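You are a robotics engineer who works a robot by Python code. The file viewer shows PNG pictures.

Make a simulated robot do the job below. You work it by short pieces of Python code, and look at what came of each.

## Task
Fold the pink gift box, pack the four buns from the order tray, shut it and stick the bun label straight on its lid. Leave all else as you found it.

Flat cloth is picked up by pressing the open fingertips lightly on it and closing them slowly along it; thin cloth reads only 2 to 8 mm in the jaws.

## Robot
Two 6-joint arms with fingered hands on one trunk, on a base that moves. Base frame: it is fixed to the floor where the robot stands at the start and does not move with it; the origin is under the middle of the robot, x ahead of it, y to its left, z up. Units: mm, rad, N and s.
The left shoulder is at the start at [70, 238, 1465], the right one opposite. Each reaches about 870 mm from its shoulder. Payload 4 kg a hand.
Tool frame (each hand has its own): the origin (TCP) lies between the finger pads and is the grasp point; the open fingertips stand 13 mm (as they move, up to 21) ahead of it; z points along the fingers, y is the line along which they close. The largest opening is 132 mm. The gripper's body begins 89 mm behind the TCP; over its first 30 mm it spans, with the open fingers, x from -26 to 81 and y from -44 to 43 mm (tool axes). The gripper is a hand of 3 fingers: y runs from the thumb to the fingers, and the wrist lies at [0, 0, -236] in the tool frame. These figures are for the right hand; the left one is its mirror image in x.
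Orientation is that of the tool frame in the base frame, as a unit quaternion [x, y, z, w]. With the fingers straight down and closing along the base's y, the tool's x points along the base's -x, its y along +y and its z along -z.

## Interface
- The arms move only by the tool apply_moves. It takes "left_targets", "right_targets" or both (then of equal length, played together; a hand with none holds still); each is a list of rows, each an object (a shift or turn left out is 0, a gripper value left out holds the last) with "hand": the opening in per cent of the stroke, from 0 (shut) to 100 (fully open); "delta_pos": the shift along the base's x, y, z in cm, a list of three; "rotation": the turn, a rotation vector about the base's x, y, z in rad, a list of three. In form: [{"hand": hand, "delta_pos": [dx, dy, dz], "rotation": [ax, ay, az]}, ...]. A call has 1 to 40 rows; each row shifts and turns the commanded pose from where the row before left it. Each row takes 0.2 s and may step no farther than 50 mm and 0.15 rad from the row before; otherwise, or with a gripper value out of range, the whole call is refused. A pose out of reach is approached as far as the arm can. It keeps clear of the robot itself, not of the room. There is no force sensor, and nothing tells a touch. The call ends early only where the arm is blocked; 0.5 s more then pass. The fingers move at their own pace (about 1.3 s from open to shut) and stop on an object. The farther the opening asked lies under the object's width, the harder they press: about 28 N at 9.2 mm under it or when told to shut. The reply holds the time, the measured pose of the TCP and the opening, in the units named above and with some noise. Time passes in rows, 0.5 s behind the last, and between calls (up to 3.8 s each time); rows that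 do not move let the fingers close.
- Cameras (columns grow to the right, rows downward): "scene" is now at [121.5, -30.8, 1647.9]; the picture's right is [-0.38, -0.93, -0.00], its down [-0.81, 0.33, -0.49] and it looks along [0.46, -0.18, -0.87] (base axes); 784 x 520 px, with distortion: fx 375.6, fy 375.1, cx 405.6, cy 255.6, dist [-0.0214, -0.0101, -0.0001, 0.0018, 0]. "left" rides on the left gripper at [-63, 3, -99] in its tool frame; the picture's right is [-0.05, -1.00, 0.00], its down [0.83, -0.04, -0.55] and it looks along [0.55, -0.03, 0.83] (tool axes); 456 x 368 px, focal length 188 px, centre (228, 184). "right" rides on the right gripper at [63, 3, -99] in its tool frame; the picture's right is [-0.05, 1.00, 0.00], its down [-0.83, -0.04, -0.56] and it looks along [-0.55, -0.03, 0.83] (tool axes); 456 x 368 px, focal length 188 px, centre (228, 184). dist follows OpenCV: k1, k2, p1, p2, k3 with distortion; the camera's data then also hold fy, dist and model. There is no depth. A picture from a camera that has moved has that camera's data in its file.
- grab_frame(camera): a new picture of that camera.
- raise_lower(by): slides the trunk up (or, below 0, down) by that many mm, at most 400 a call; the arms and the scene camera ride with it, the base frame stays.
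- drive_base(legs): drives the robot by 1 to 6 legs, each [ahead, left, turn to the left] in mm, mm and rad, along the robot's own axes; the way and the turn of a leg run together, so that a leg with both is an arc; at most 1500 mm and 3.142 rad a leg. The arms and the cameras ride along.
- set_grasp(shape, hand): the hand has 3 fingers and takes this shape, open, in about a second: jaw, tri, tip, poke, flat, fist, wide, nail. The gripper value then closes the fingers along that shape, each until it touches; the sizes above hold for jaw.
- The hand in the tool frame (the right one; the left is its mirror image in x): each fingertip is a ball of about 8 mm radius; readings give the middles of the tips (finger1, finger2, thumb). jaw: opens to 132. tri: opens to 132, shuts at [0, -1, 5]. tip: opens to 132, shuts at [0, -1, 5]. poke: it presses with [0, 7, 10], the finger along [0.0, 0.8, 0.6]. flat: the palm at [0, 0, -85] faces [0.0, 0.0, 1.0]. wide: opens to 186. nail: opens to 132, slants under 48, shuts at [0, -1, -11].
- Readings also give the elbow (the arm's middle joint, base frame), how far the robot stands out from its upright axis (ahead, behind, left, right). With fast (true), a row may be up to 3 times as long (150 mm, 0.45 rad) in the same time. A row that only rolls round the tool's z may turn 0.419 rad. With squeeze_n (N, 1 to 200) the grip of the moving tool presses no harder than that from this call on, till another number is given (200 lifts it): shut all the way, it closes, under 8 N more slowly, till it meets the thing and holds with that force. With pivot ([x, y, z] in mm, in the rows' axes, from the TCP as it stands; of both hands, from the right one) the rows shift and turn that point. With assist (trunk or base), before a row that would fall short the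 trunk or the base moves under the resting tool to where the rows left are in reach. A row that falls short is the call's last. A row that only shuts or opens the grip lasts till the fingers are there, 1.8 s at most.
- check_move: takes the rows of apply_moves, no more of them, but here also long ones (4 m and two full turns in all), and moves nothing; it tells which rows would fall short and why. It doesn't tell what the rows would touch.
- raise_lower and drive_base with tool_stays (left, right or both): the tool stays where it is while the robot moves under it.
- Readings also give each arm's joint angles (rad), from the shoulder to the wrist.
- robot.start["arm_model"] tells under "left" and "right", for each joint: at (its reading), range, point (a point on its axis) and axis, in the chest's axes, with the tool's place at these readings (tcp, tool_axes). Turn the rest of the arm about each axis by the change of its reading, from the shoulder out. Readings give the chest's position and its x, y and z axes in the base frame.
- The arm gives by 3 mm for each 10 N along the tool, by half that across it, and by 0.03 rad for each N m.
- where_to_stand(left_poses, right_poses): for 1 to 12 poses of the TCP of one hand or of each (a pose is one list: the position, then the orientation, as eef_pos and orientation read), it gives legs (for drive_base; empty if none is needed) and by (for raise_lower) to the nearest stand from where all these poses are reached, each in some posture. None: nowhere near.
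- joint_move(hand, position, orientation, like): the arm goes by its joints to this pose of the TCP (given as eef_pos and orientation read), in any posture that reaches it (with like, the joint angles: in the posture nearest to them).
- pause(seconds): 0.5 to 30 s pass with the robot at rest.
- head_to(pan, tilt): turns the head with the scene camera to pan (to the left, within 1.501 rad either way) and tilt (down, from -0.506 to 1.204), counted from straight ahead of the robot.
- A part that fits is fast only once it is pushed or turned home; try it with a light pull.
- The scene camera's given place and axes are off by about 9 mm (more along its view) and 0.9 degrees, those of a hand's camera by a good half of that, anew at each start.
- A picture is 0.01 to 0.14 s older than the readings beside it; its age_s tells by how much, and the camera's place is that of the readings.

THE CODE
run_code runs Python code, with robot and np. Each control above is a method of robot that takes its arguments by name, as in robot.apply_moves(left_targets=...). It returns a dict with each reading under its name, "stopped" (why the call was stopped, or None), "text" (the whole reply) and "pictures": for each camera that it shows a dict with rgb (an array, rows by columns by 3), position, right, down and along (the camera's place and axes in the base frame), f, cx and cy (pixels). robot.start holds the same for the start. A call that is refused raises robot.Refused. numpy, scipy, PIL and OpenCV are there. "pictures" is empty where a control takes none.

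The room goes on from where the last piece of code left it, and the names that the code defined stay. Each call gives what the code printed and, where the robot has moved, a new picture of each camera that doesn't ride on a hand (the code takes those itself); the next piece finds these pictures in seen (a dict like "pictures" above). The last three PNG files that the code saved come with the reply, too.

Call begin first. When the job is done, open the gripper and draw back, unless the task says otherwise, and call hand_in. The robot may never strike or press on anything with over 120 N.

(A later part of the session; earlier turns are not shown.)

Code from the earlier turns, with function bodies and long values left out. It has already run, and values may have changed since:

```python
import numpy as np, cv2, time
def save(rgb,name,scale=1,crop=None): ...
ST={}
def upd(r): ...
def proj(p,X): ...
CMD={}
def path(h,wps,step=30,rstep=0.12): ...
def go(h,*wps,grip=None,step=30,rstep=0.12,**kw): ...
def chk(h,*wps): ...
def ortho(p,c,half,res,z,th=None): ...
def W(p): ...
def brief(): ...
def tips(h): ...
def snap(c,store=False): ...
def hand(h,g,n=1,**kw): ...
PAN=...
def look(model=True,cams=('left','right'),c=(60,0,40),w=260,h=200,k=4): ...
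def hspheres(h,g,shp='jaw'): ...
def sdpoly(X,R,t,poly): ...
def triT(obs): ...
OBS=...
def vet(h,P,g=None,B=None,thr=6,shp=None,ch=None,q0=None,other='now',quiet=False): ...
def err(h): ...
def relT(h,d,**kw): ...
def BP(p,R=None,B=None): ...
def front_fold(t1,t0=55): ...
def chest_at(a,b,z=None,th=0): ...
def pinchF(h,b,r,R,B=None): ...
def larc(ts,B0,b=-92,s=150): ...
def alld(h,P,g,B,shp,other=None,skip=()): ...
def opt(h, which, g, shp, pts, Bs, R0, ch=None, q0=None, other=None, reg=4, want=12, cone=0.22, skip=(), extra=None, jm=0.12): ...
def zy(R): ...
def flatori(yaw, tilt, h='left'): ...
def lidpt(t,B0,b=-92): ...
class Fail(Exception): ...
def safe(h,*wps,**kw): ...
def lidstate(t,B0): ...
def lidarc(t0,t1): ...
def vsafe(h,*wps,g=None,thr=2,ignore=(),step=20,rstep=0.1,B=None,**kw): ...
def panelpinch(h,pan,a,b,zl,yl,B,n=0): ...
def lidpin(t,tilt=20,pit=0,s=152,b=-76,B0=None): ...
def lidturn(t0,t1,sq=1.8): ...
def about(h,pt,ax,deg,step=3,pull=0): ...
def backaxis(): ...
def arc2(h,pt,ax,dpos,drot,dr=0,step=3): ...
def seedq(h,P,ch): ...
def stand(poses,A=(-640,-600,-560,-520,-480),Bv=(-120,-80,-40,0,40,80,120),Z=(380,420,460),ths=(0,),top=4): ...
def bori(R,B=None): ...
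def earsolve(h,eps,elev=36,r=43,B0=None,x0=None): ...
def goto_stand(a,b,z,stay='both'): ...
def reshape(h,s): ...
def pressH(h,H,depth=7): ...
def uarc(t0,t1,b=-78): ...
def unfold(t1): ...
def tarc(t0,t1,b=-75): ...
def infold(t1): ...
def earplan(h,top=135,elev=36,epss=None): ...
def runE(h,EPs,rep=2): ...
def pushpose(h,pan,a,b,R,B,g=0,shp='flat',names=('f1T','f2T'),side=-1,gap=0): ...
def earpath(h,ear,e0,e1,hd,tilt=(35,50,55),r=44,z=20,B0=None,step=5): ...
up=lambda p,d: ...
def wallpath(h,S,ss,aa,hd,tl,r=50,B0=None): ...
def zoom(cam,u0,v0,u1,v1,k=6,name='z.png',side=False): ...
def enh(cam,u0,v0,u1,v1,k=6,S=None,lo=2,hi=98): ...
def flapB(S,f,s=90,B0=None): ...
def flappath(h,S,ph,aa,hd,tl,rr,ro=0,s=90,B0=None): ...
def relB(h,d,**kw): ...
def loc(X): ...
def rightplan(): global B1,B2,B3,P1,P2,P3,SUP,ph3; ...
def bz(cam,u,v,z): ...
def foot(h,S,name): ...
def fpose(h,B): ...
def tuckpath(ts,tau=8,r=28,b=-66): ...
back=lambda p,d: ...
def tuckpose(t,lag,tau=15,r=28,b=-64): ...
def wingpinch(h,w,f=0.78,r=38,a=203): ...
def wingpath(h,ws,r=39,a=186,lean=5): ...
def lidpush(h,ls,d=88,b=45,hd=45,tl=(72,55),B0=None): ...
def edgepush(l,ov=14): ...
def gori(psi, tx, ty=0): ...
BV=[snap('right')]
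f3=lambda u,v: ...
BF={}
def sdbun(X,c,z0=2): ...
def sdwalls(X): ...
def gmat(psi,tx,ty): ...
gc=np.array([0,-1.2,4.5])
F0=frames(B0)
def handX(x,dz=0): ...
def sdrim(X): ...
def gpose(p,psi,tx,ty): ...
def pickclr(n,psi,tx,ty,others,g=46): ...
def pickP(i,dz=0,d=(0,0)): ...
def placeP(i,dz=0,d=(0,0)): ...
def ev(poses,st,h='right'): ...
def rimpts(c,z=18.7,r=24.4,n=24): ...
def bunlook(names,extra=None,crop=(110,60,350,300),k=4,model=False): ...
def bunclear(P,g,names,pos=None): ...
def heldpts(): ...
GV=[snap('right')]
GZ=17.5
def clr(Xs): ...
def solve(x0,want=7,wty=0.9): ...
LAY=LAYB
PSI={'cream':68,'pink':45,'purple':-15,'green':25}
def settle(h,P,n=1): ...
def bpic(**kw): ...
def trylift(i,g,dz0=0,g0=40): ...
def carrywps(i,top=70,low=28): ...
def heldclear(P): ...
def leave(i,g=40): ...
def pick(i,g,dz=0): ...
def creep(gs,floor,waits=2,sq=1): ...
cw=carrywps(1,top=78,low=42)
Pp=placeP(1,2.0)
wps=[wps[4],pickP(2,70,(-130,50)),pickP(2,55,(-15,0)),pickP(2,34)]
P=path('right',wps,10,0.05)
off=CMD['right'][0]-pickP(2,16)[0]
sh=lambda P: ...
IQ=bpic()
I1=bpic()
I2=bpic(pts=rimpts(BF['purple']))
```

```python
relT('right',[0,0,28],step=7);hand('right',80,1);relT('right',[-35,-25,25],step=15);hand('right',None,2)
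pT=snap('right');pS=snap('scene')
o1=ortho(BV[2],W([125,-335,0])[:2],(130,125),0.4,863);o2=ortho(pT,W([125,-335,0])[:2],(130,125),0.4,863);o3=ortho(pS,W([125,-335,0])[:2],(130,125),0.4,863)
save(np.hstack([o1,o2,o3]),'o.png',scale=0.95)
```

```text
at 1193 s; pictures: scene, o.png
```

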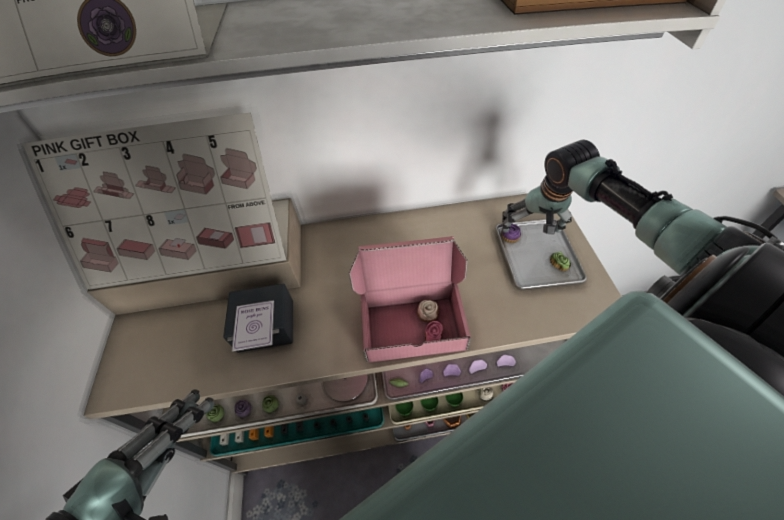

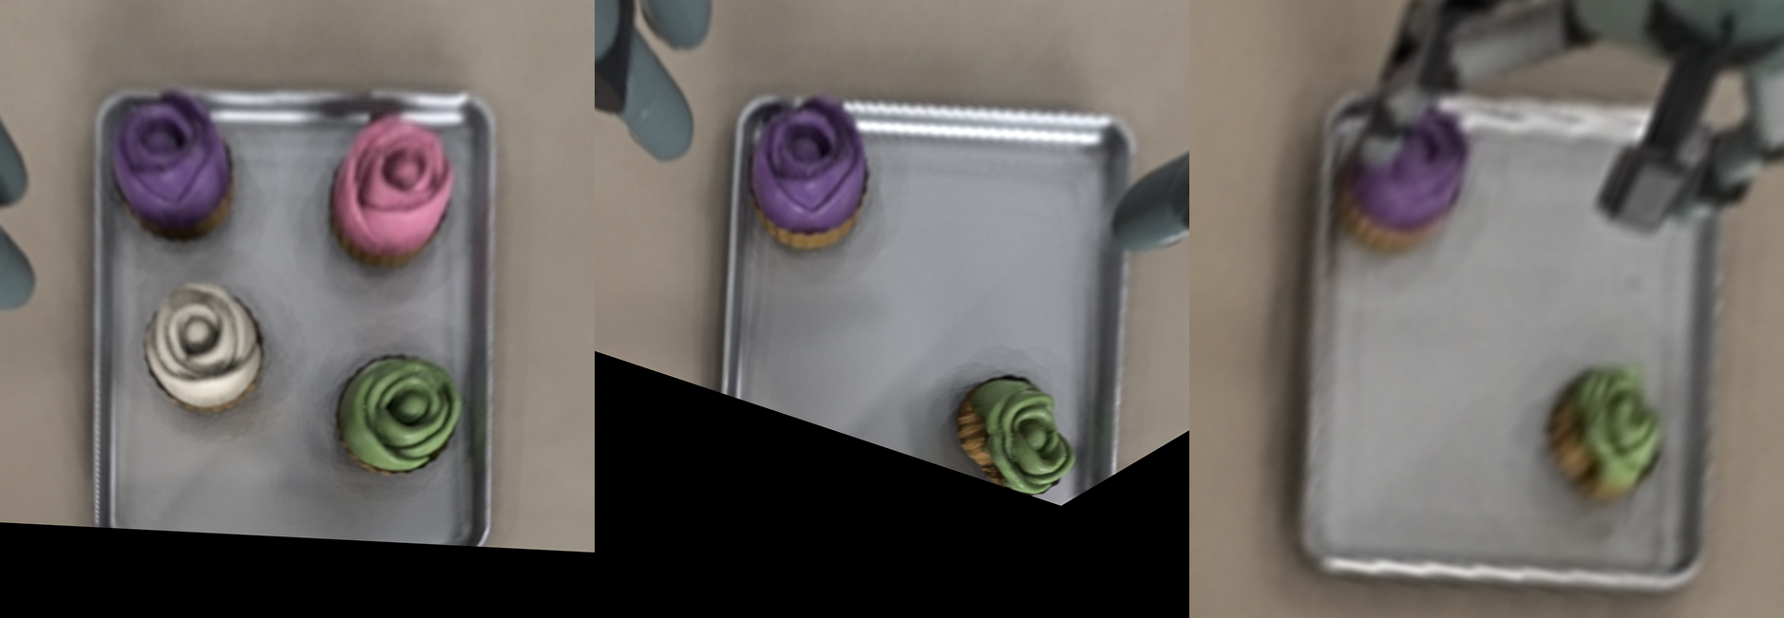

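```python
BF['purple']=np.array([176.,-299.]);BF['green']=np.array([73,-385.])
TRAYP=[117,-348,np.radians(-2.7)]
def sdrim(X):
    c,s=np.cos(TRAYP[2]),np.sin(TRAYP[2]);a=X[:,0]-TRAYP[0];b=X[:,1]-TRAYP[1];a,b=c*a+s*b,-s*a+c*b
    q=np.c_[abs(a)-95+10,abs(b)-81+10]
    d2=np.linalg.norm(np.maximum(q,0),axis=1)+np.minimum(q.max(1),0)-10
    return np.hypot(np.maximum(0,np.maximum(d2,-4-d2)),np.maximum(0,X[:,2]-13))-2.5
OBS['tray']=([18,-436,-5],[218,-260,2])
DP=lambda dz,d=(0,0):gpose([BF['purple'][0]+d[0],BF['purple'][1]+d[1],23.5+dz],-10,7,9)
print([bunclear([DP(0)],g,[])[0] for g in(44,38,30)])
vsafe('right',DP(45,(-8,0)),thr=8,g=44,step=15);safe('right',DP(20),step=8);print(settle('right',DP(20)))
off=CMD['right'][0]-DP(20)[0];IA=bpic(pts=rimpts(BF['purple']))
go('right',sh(DP(0)),step=4);hand('right',None,1);print(tips('right').round(1))
I1=bpic(pts=rimpts(BF['purple']))
save(np.hstack([IA,I1]),'b2x.png')
```

```text
[np.float64(7.4), np.float64(4.9), np.float64(2.7)]
right n 3 ikerr 0.1 margin [1.25 1.   0.6  1.93 0.7  1.58] dq 0.14 qend [ 0.32  0.83  0.95  0.92 -1.31 -1.42] {}
[ 0.4 -0.4 -0.2]
[[ 171.6 -260.3   27.5]
 [ 194.9 -264.5   30.7]
 [ 170.  -335.5   16.5]]
at 1198 s; pictures: scene, b2x.png
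```

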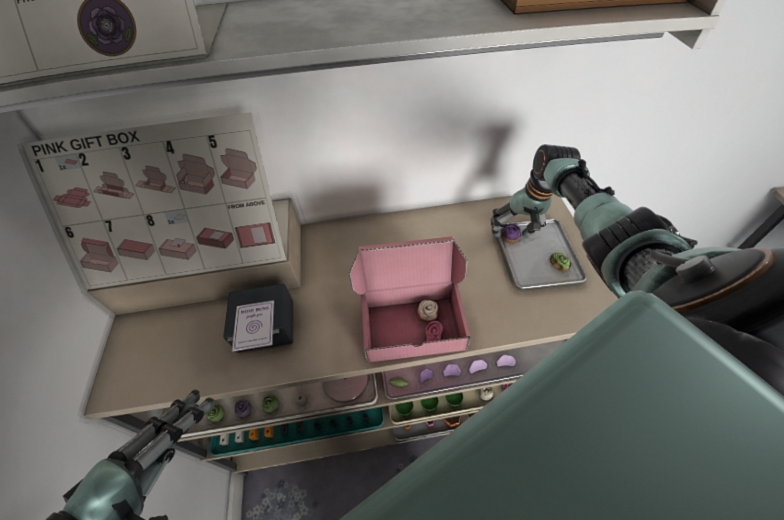

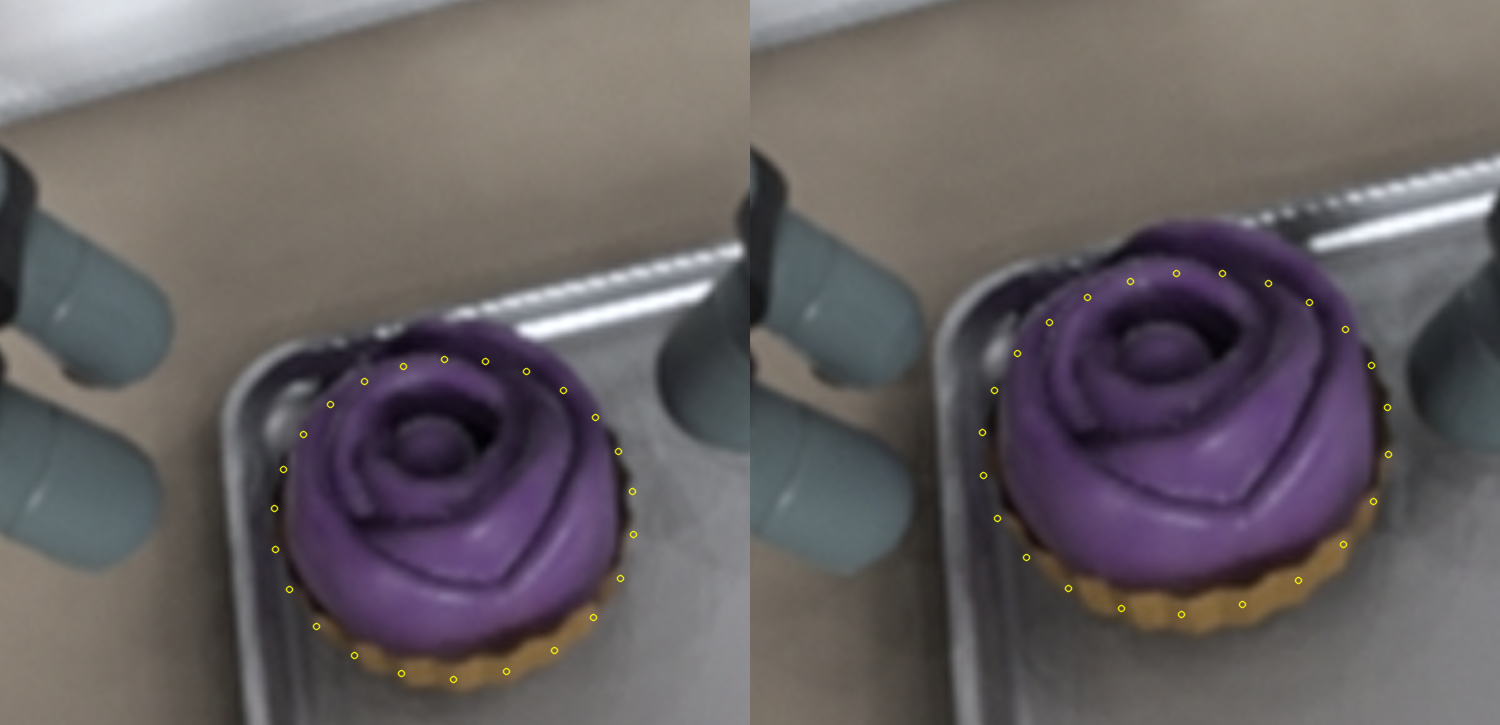

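```python
def gentle(steps,floor):
    # steps: (opening %, force cap); opens again if the width runs under floor
    for g,sq in steps:
        ws=[]
        for k in range(3):
            hand('right',g,1,squeeze_n=sq);ws.append(ST['right_grip_width'])
            if ws[-1]<floor: hand('right',44,1,squeeze_n=1);print('ABORT',g,sq,ws);return False
        print(g,round(g*1.32,1),sq,ws,[t[1] for t in ST['right_fingertips']])
    return True
ok=gentle([(34,1),(31,1),(28,1)],33)
I1=bpic()
if ok:
    relT('right',[0,0,6],step=2);hand('right',None,1);print(ST['right_grip_width'],tips('right').round(1))
I2=bpic();save(np.hstack([I1,I2]),'b2x.png')
```

```text
34 44.9 1 [46.4, 44.8, 44.8] [30.5, 30.1, -32.7]
31 40.9 1 [42.5, 41.6, 41.6] [28.9, 28.0, -29.7]
28 37.0 1 [39.7, 38.8, 38.5] [25.9, 26.1, -28.9]
36.3 [[ 168.1 -271.5   32.9]
 [ 191.7 -276.5   36.2]
 [ 171.  -326.3   27.4]]
at 1204 s; pictures: scene, b2x.png
```

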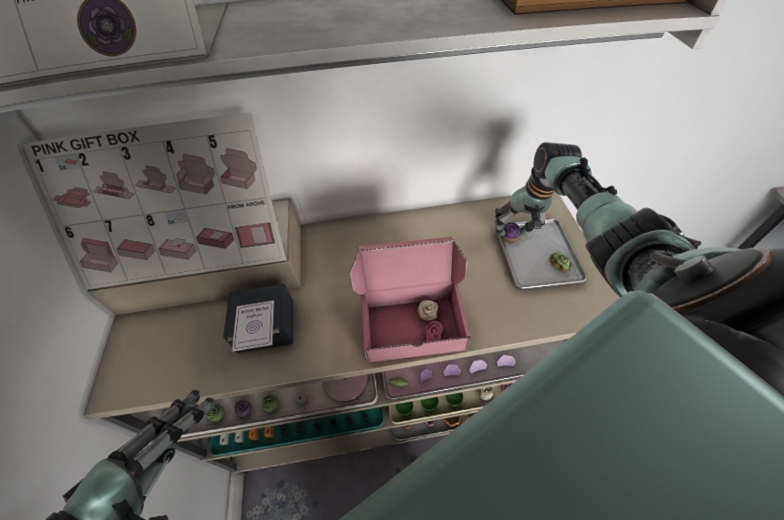

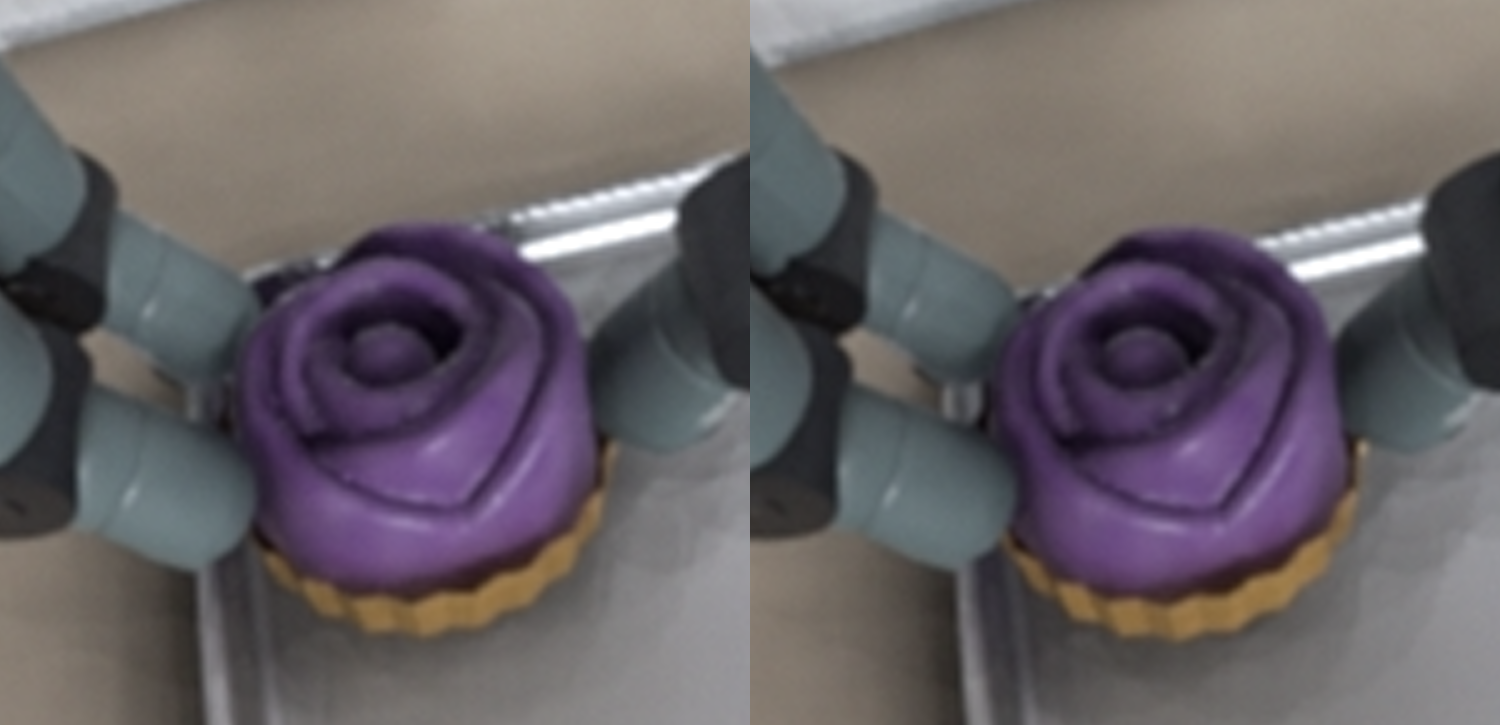

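```python
INL={'cream':(30,-36),'pink':(-26,-42)}
def clr1(x,tx,ty,gz,g,others,dzs=(0,15,35)):
    S=hspheres('right',g,'jaw')[0];out=[]
    for dz in dzs:
        X=(S[:,:3]-gc)@gmat(x[2],tx,ty).T+[x[0],x[1],gz+dz];r=S[:,3];d=[sdwalls(X)-r]+[sdbun(X,o,1)-r for o in others]
        for k in('lid','tuck','wL','wR'): d.append(sdpoly(X,*F0[k],PAN[k][3])-r-3)
        out.append(np.array(d).min(1))
    return np.min(out,0)
best=[]
for a in(26,29,32):
  for b in(28,32,36,40):
    for psi in range(-20,41,10):
        c=clr1([a,b,psi],7,9,23.5,40,list(INL.values()));best.append((round(c.min(),1),a,b,psi,c.round().tolist()))
best.sort(reverse=True)
for b_ in best[:8]: print(b_)
```

```text
(np.float64(1.5), 26, 32, -20, [2.0, 4.0, 17.0, 2.0, 19.0, 10.0, 77.0])
(np.float64(1.4), 26, 36, 20, [1.0, 3.0, 42.0, 12.0, 3.0, 19.0, 61.0])
(np.float64(1.2), 26, 28, -20, [2.0, 1.0, 14.0, 2.0, 19.0, 13.0, 74.0])
(np.float64(0.7), 32, 36, 10, [1.0, 1.0, 40.0, 15.0, 2.0, 9.0, 61.0])
(np.float64(0.5), 29, 36, 10, [1.0, 0.0, 37.0, 18.0, 5.0, 11.0, 62.0])
(np.float64(0.5), 26, 36, 0, [1.0, 1.0, 28.0, 16.0, 12.0, 9.0, 67.0])
(np.float64(0.2), 26, 36, 10, [1.0, 0.0, 35.0, 21.0, 8.0, 12.0, 63.0])
(np.float64(0.1), 29, 36, 20, [1.0, 3.0, 45.0, 9.0, 0.0, 16.0, 60.0])
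at 1204 s; pictures: none, as the robot has not moved
```

```python
best=[]
for a in(-26,-23):
  for b in(24,28,32,36):
    for psi in range(-30,41,10):
        c=clr1([a,b,psi],7,9,23.5,40,[(30,-36),(-26,-45)]);best.append((round(c.min(),1),a,b,psi,c.round().tolist()))
best.sort(reverse=True)
for b_ in best[:5]: print(b_)
best=[]
for a in(29,32):
  for b in(28,32,36,40):
    for psi in range(-20,41,10):
      for tx,ty in((13,-6),(13,0),(13,4)):
        c=clr1([a,b,psi],tx,ty,19,29,[(30,-36),(-26,-45),(-25,32)]);best.append((round(c.min(),1),a,b,psi,tx,ty,c.round().tolist()))
best.sort(reverse=True)
for b_ in best[:8]: print(b_)
```

```text
(np.float64(4.7), -23, 32, 10, [5.0, 23.0, 5.0, 70.0, 57.0, 54.0, 81.0])
(np.float64(4.4), -23, 28, -20, [4.0, 40.0, 6.0, 50.0, 66.0, 39.0, 103.0])
(np.float64(4.3), -26, 32, 0, [5.0, 32.0, 4.0, 68.0, 64.0, 49.0, 90.0])
(np.float64(4.2), -23, 32, 0, [5.0, 29.0, 4.0, 65.0, 61.0, 47.0, 88.0])
(np.float64(3.4), -26, 32, 10, [3.0, 25.0, 5.0, 73.0, 60.0, 57.0, 83.0])
(np.float64(4.6), 29, 36, 30, 13, 4, [7.0, 9.0, 51.0, 5.0, 6.0, 17.0, 28.0, 66.0])
(np.float64(4.5), 32, 32, 20, 13, 0, [4.0, 5.0, 46.0, 10.0, 12.0, 21.0, 21.0, 65.0])
(np.float64(4.5), 29, 32, 20, 13, 0, [4.0, 5.0, 43.0, 8.0, 15.0, 24.0, 23.0, 66.0])
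(np.float64(4.1), 32, 32, 30, 13, 0, [6.0, 9.0, 52.0, 4.0, 5.0, 19.0, 28.0, 64.0])
(np.float64(3.9), 32, 36, 30, 13, 0, [4.0, 12.0, 54.0, 7.0, 5.0, 19.0, 26.0, 68.0])
(np.float64(3.9), 29, 36, 30, 13, 0, [4.0, 11.0, 52.0, 5.0, 8.0, 22.0, 28.0, 69.0])
(np.float64(3.7), 32, 36, 20, 13, 4, [4.0, 6.0, 46.0, 13.0, 12.0, 18.0, 18.0, 66.0])
(np.float64(3.7), 29, 36, 20, 13, 4, [4.0, 5.0, 44.0, 10.0, 15.0, 21.0, 21.0, 67.0])
at 1204 s; pictures: none, as the robot has not moved
```

```python
ok=gentle([(25.4,1)],30)
relT('right',[0,0,6],step=3);upd(robot.pause(seconds=2));print(ST['right_grip_width'])
I3=bpic();save(np.hstack([I2,I3]),'b2x.png')
LAY[2]=[-24,31,5,7,9];PSI['purple']=-10
DZ2=4.3   # this grip sits higher on the bun
cw=carrywps(2,top=76,low=42);cw[4]=placeP(2,48,(0,0))
cw=[up(p,[0,0,DZ2]) for p in cw]
wps=[DP(30),DP(45,(-50,20))]+cw
P=path('right',wps,10,0.05)
INB={k:BP([*v,0])[:2] for k,v in INL.items()}
vet('right',P,27,thr=12);print(heldclear([up(p,[0,0,-DZ2]) for p in P]),bunclear(P,27,['green']),bunclear(P,27,list(INB),INB));print(chk('right',*wps)[:200])
```

```text
25.4 33.5 1 [35.4, 34.5, 34.1] [24.3, 24.5, -27.4]
33.2
right n 59 ikerr 9.3 margin [-0.23 -0.52  0.37  1.62  0.72  0.77] dq 0.23 qend [-1.38  3.09  1.9  -0.32 -0.32  2.23] {'F': (11.3, 'f1M', 58)}
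{'F': 13.7, 'B': 63.2, 'sR': 11.1, 'pR': 10.8, 'iR': 10.8, 'iL': 40.2, 'wR': 38.2, 'lid': 64.2, 'rim': 6.2} [24.3 67. ] [24.3 13.1]
right hand would fall short: row 4 (row 4: the arm can't take that pose from this posture; short by 74.0 mm and 0.122 rad; another posture of the arm reaches the last pose; with assist the robot looks
at 1208 s; pictures: scene, b2x.png
```

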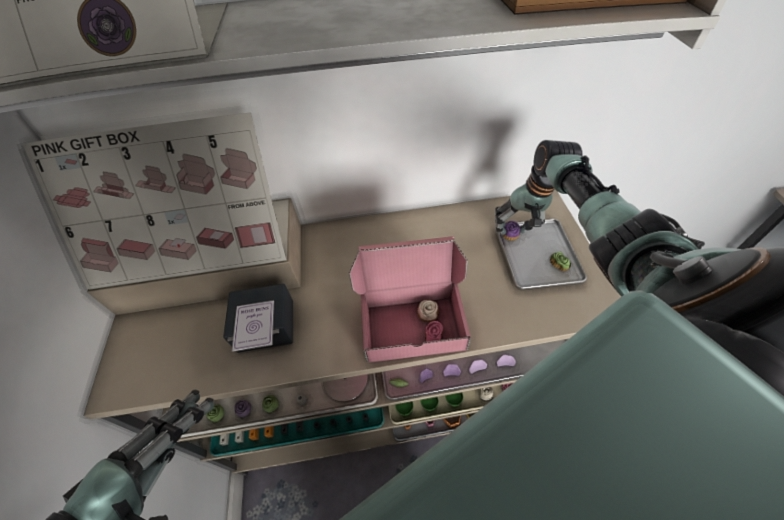

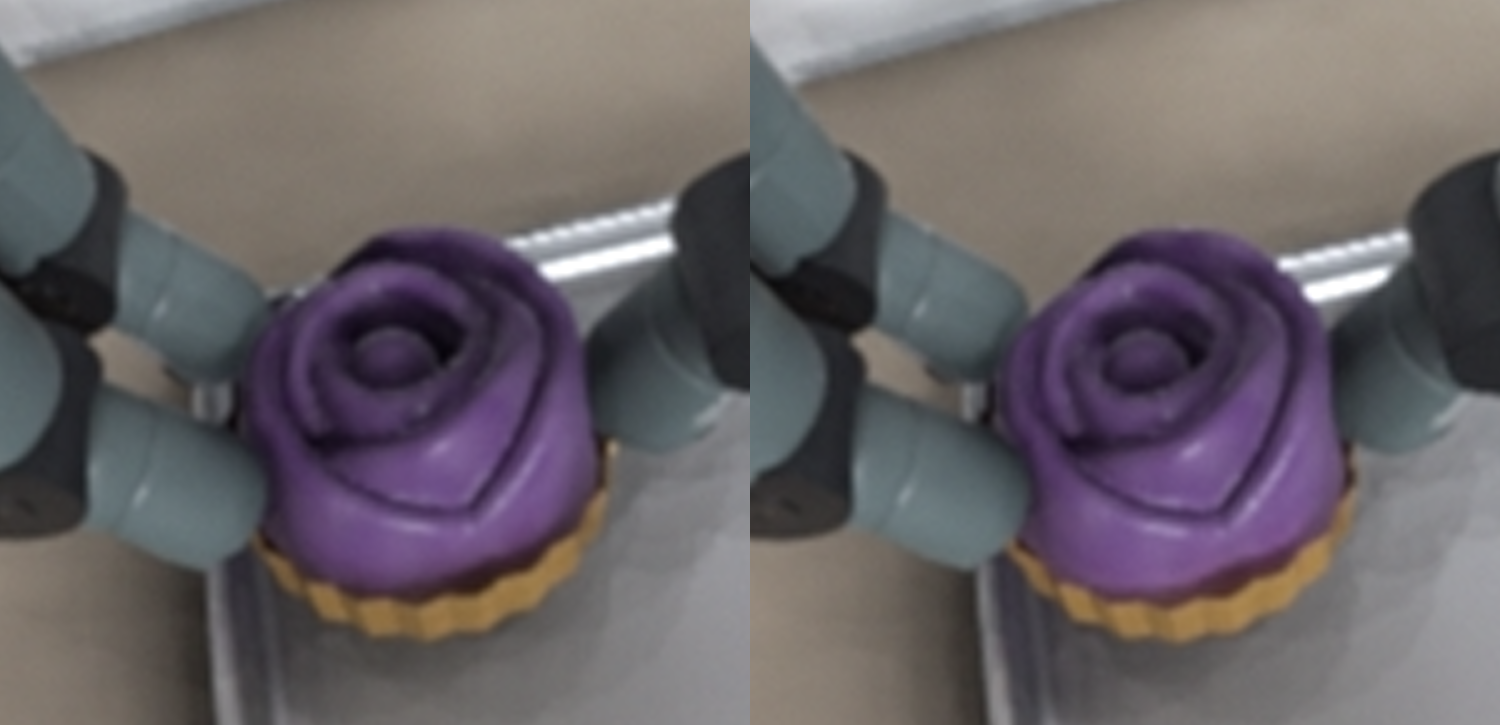

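```python
gq=lambda a,b,dz,psi,tx,ty:gpose(BP([a,b,GZ+1+DZ2+dz]),psi,tx,ty)
wps=[DP(30),DP(45,(-50,30)),gq(45,-225,48,-8,7,0),gq(-20,-172,68,-5,6,-4),gq(-22,-115,78,0,6,-3),gq(-20,-20,78,3,7,7),gq(-23,30,74,3,7,9),up(placeP(2,48),[0,0,DZ2]),up(placeP(2,14),[0,0,DZ2])]
P=path('right',wps,10,0.05)
vet('right',P,27,thr=14);print(heldclear([up(p,[0,0,-DZ2]) for p in P]),bunclear(P,27,['green']),bunclear(P,27,list(INB),INB));print(chk('right',*wps)[:200])
```

```text
right n 60 ikerr 0.2 margin [0.74 0.22 0.37 1.86 0.21 1.49] dq 0.08 qend [-0.12  0.05  1.9   0.15 -1.61 -1.14] {'F': (11.3, 'f1M', 59), 'pL': (13.7, 'f2M', 59), 'iL': (13.7, 'f2M', 59)}
{'F': 13.7, 'B': 63.2, 'sR': 11.5, 'pR': 11.5, 'iR': 12.8, 'iL': 40.2, 'wR': 35.3, 'lid': 64.2, 'rim': 6.2} [24.3 74. ] [24.3 13.1]
every row is in reach
right fingertips at the last pose, as now bent (base frame): [[454.0, -263.0, 888.0], [478.0, -266.0, 891.0], [464.0, -315.0, 883.0]]
at 1208 s; pictures: scene
```

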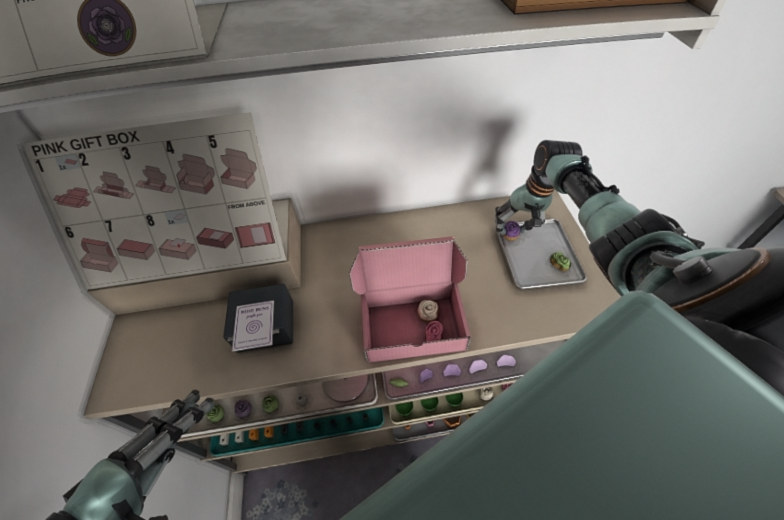

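```python
safe('right',*wps[:3],step=8,rstep=0.04);I1=bpic();print(ST['right_grip_width'])
assert 30<ST['right_grip_width']<37
safe('right',*wps[3:],step=7,rstep=0.04);print(settle('right',wps[-1]),ST['right_grip_width'])
I2=bpic();save(np.hstack([I1,I2]),'b2x.png')
look(cams=('right',),c=(20,-10,30),w=200,h=160,k=5)
```

```text
33.1
[-0.  -0.4 -0.1] 33.1
at 1227 s; pictures: scene, b2x.png, s.png, h.png
```

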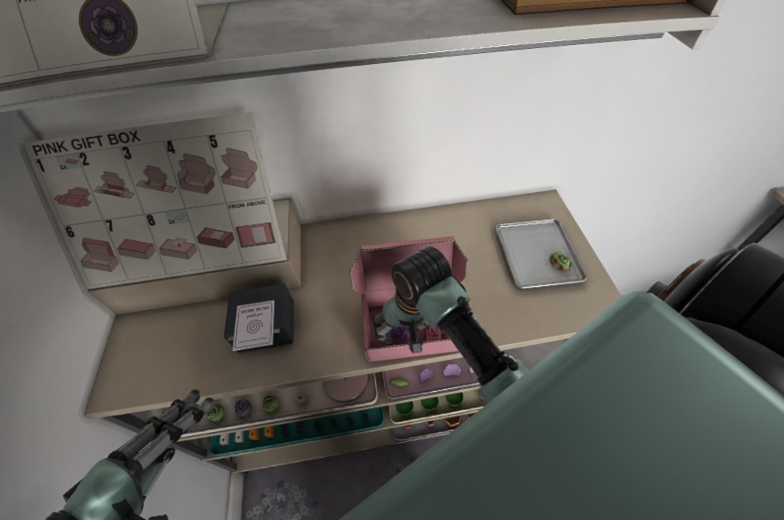

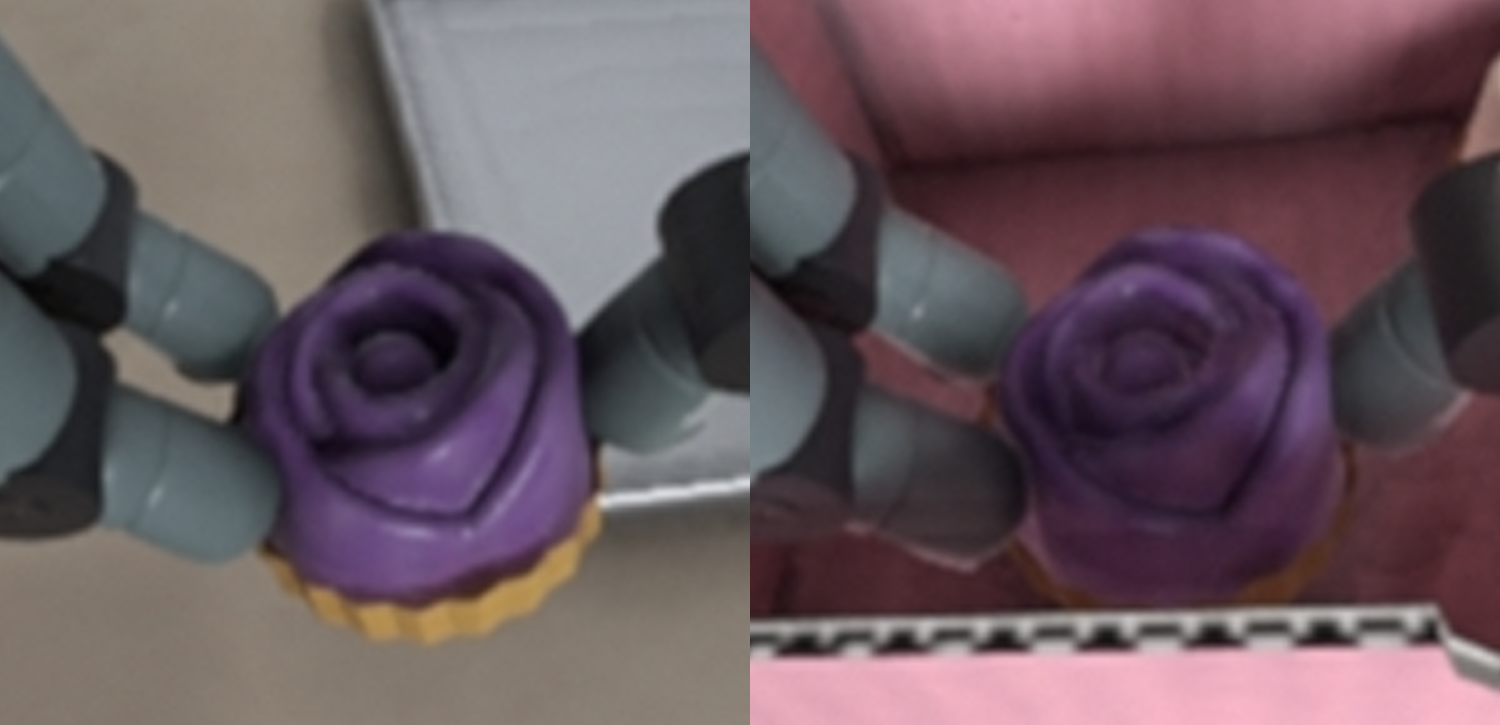

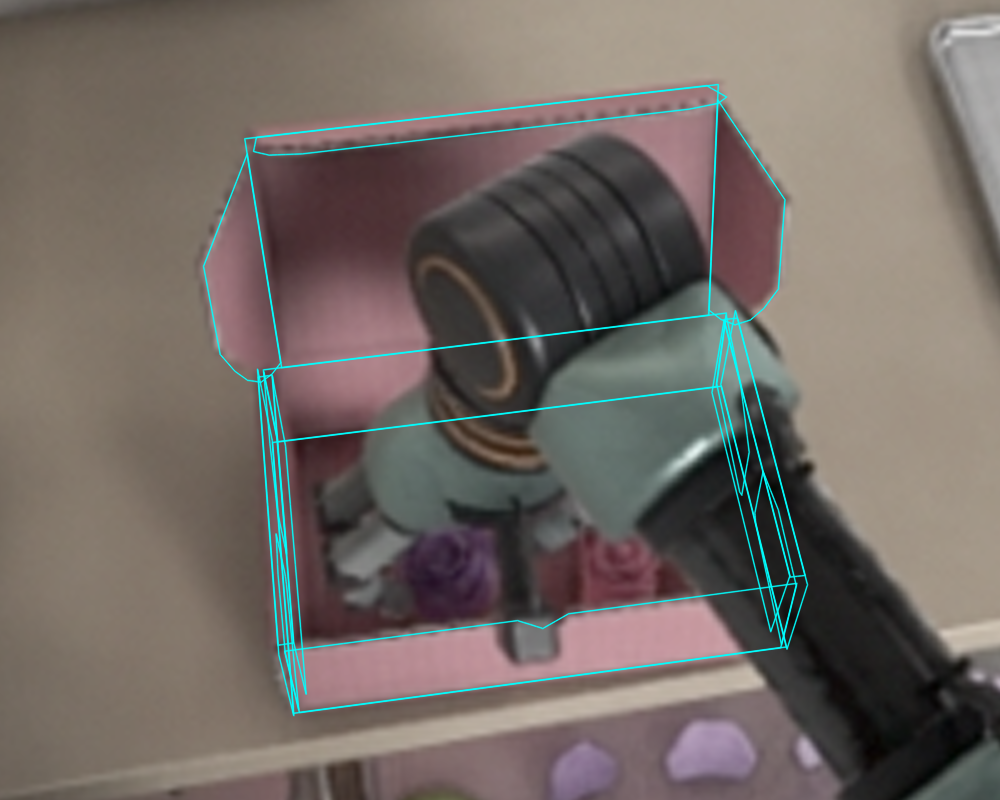

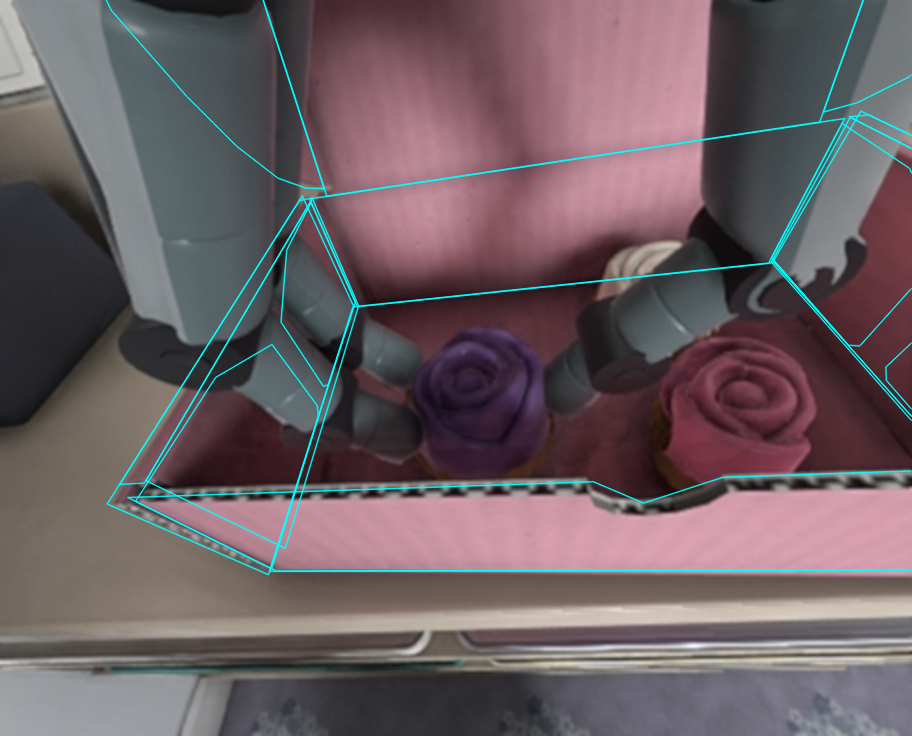

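```python
off=CMD['right'][0]-wps[-1][0]
Pp=up(placeP(2,1.3),[0,0,DZ2]);go('right',(Pp[0]+off,Pp[1]),step=3);hand('right',None,1)
print(ST['right_grip_width'],loc(tips('right')).round(1))
hand('right',39,1);hand('right',None,1);print(ST['right_grip_width'],err('right').round(1))
I1=bpic()
assert ST['right_grip_width']>48
c0=CMD['right']
out=[up(c0,[0,0,22]),up(c0,[1,0,45]),gq(-20,-20,74,3,7,7),gq(-22,-115,74,0,6,-3),gq(-20,-172,68,-5,6,-4)]
vet('right',path('right',out,10,0.05),39,thr=8)
safe('right',*out[:2],step=7);I2=bpic();safe('right',*out[2:4],step=20)
save(np.hstack([I1,I2]),'b2x.png')
look(cams=(),c=(20,-10,30),w=200,h=160,k=5)
LAY[3]=[31,33,22,13,-3];PSI['green']=22
wps=[out[4],pickP(3,55,(10,110)),pickP(3,36,(5,30)),pickP(3,28)]
P=path('right',wps,10,0.05);vet('right',P,40,thr=20);print(bunclear(P,40,['green']));print(chk('right',*wps)[:200])
```

```text
33.1 [[-36.6  54.3  28.1]
 [-12.2  54.3  30. ]
 [-20.8   4.   22.5]]
51.0 [ 1.1 -2.5 -1. ]
right n 28 ikerr 0.2 margin [0.75 0.22 0.39 2.17 0.24 1.86] dq 0.06 qend [-0.4   0.9   2.1   0.69 -1.52 -0.63] {'pL': (6.7, 'f2D', 0), 'iL': (6.5, 'f2D', 0)}
right n 37 ikerr 0.2 margin [0.75 0.79 0.39 1.56 0.29 1.2 ] dq 0.07 qend [-0.4   1.18  1.31  1.3  -0.86 -1.8 ] {'pR': (19.3, 'f1T', 2), 'iR': (19.8, 'f1T', 1), 'sR': (19.3, 'f1T', 2)}
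[26.5  9.8]
every row is in reach
right fingertips at the last pose, as now bent (base frame): [[535.0, -678.0, 891.0], [557.0, -672.0, 896.0], [565.0, -741.0, 898.0]]
at 1234 s; pictures: scene, b2x.png, s.png
```

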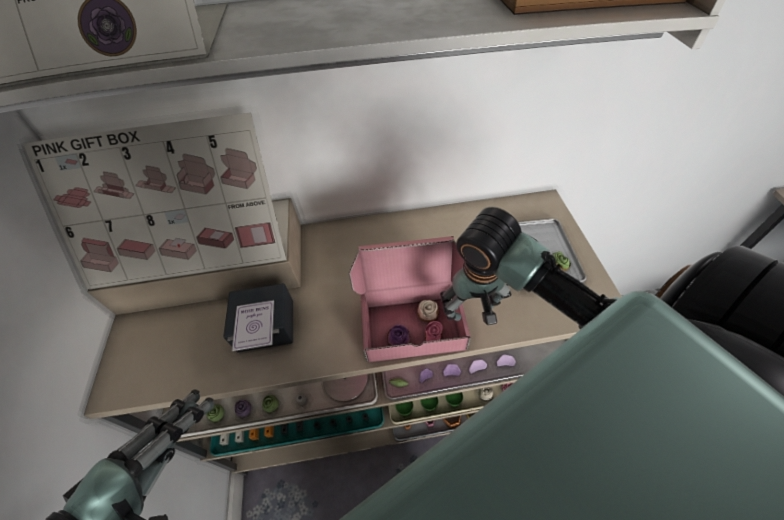

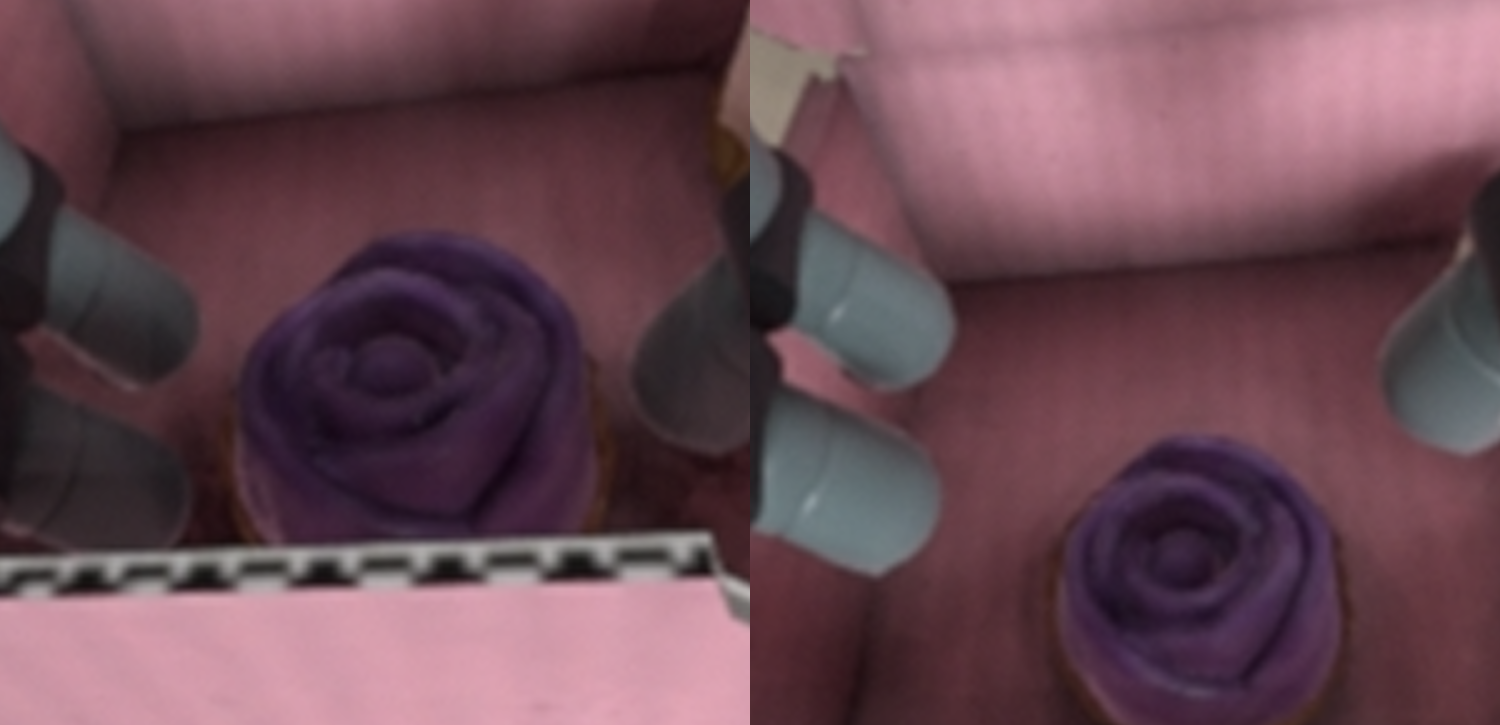

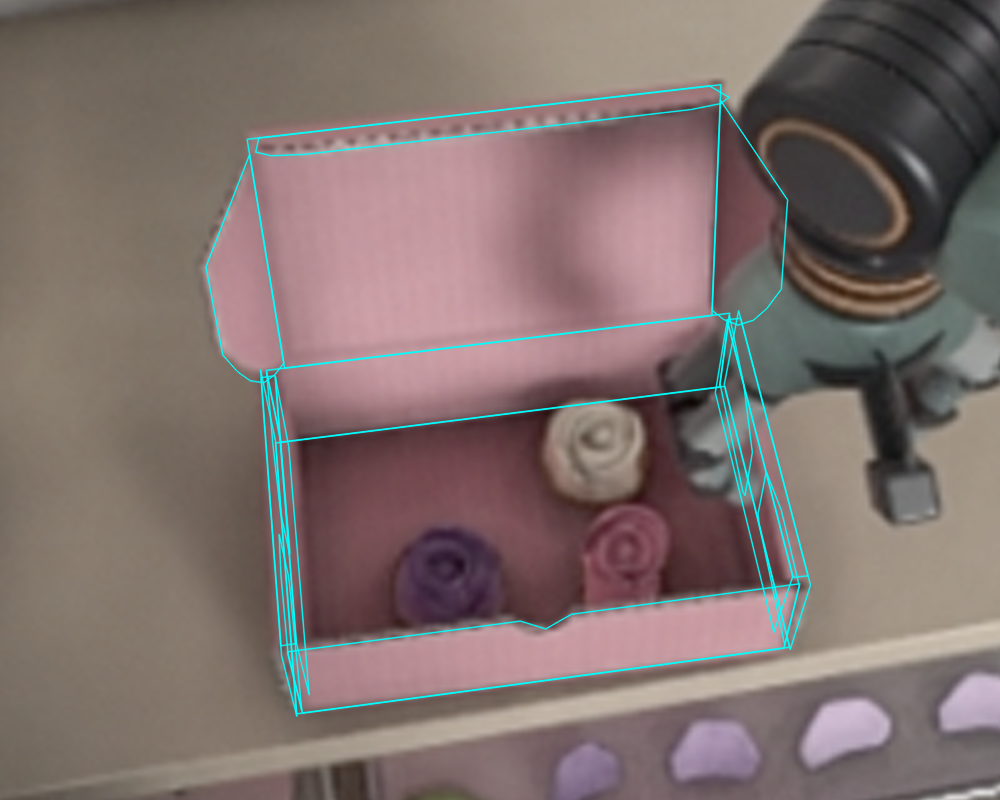

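```python
obs=[]
for p,(u,v) in zip(GV,[(253,218),(268,265),(278,215)]):
    c=proj(p,W([[80,-372,20]]))[0];cr=(int(c[0]-55),int(c[1]-55),int(c[0]+55),int(c[1]+55))
    if p['down'][2]>0: uu,vv=cr[2]-(u+.5)/5-.5,cr[3]-(v+.5)/5-.5
    else: uu,vv=cr[0]+(u+.5)/5-.5,cr[1]+(v+.5)/5-.5
    obs.append((p,uu,vv))
print('green bud now',triT(obs),' (before: z 34.6)')
vsafe('right',*wps[:3],thr=8,step=25,g=40);safe('right',wps[3],step=12);print(settle('right',wps[3]))
bunlook(['green'],crop=(60,20,400,330),k=3)
```

```text
green bud now (array([  77.8, -369.3,   34.2]), [0.6, 0.9, 0.6])  (before: z 34.6)
right n 14 ikerr 0.0 margin [0.75 0.84 0.39 1.65 0.32 1.31] dq 0.17 qend [-0.36  1.17  1.39  1.21 -0.91 -1.7 ] {}
[-0.2 -1.   0.2]
at 1240 s; pictures: scene, b.png
```

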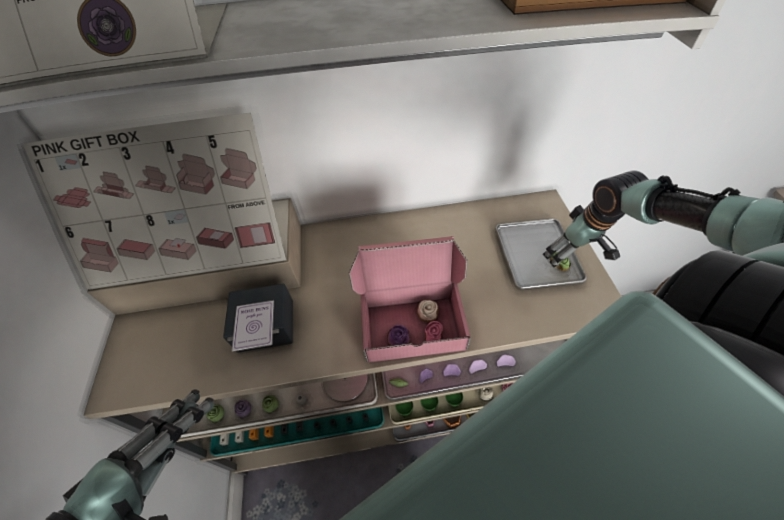

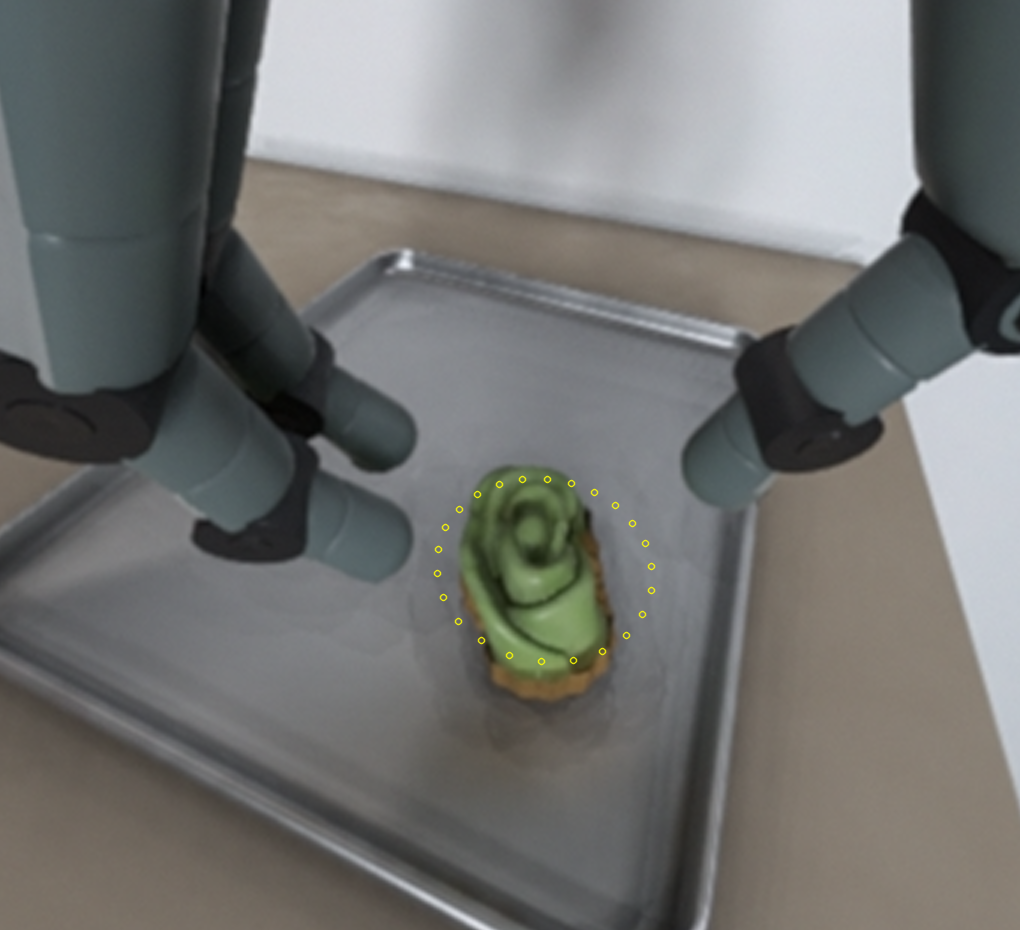

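```python
BF['green']=BF['green']+[-4.3,0.8];PSI['green']=26
print(bunclear([pickP(3,0)],38,[]))
safe('right',pickP(3,14),step=7);print(settle('right',pickP(3,14)));off=CMD['right'][0]-pickP(3,14)[0]
go('right',sh(pickP(3,0)),step=4);hand('right',None,1);print(tips('right').round(1))
I0=bpic()
ok=gentle([(26,1),(21,1),(17,1),(14,1)],14)
I1=bpic()
if ok:
    relT('right',[0,0,7],step=2);hand('right',None,1);print(ST['right_grip_width'],tips('right').round(1))
I2=bpic();save(np.hstack([I0,I1,I2]),'b3x.png',scale=0.8)
```

```text
[ 2.6 99. ]
[-0.3  0.3 -1.7]
[[  42.6 -357.1   14.1]
 [  63.9 -346.7   19.8]
 [  83.7 -414.4   21.1]]
26 34.3 1 [35.7, 34.9, 34.9] [24.1, 24.8, -26.8]
21 27.7 1 [29.4, 29.6, 29.6] [22.2, 22.0, -22.7]
17 22.4 1 [25.9, 25.0, 24.7] [19.7, 18.7, -20.9]
14 18.5 1 [23.9, 23.9, 23.9] [19.7, 18.7, -20.9]
23.9 [[  49.3 -371.2   21. ]
 [  71.7 -361.3   27.3]
 [  78.1 -402.2   27.6]]
at 1252 s; pictures: scene, b3x.png
```

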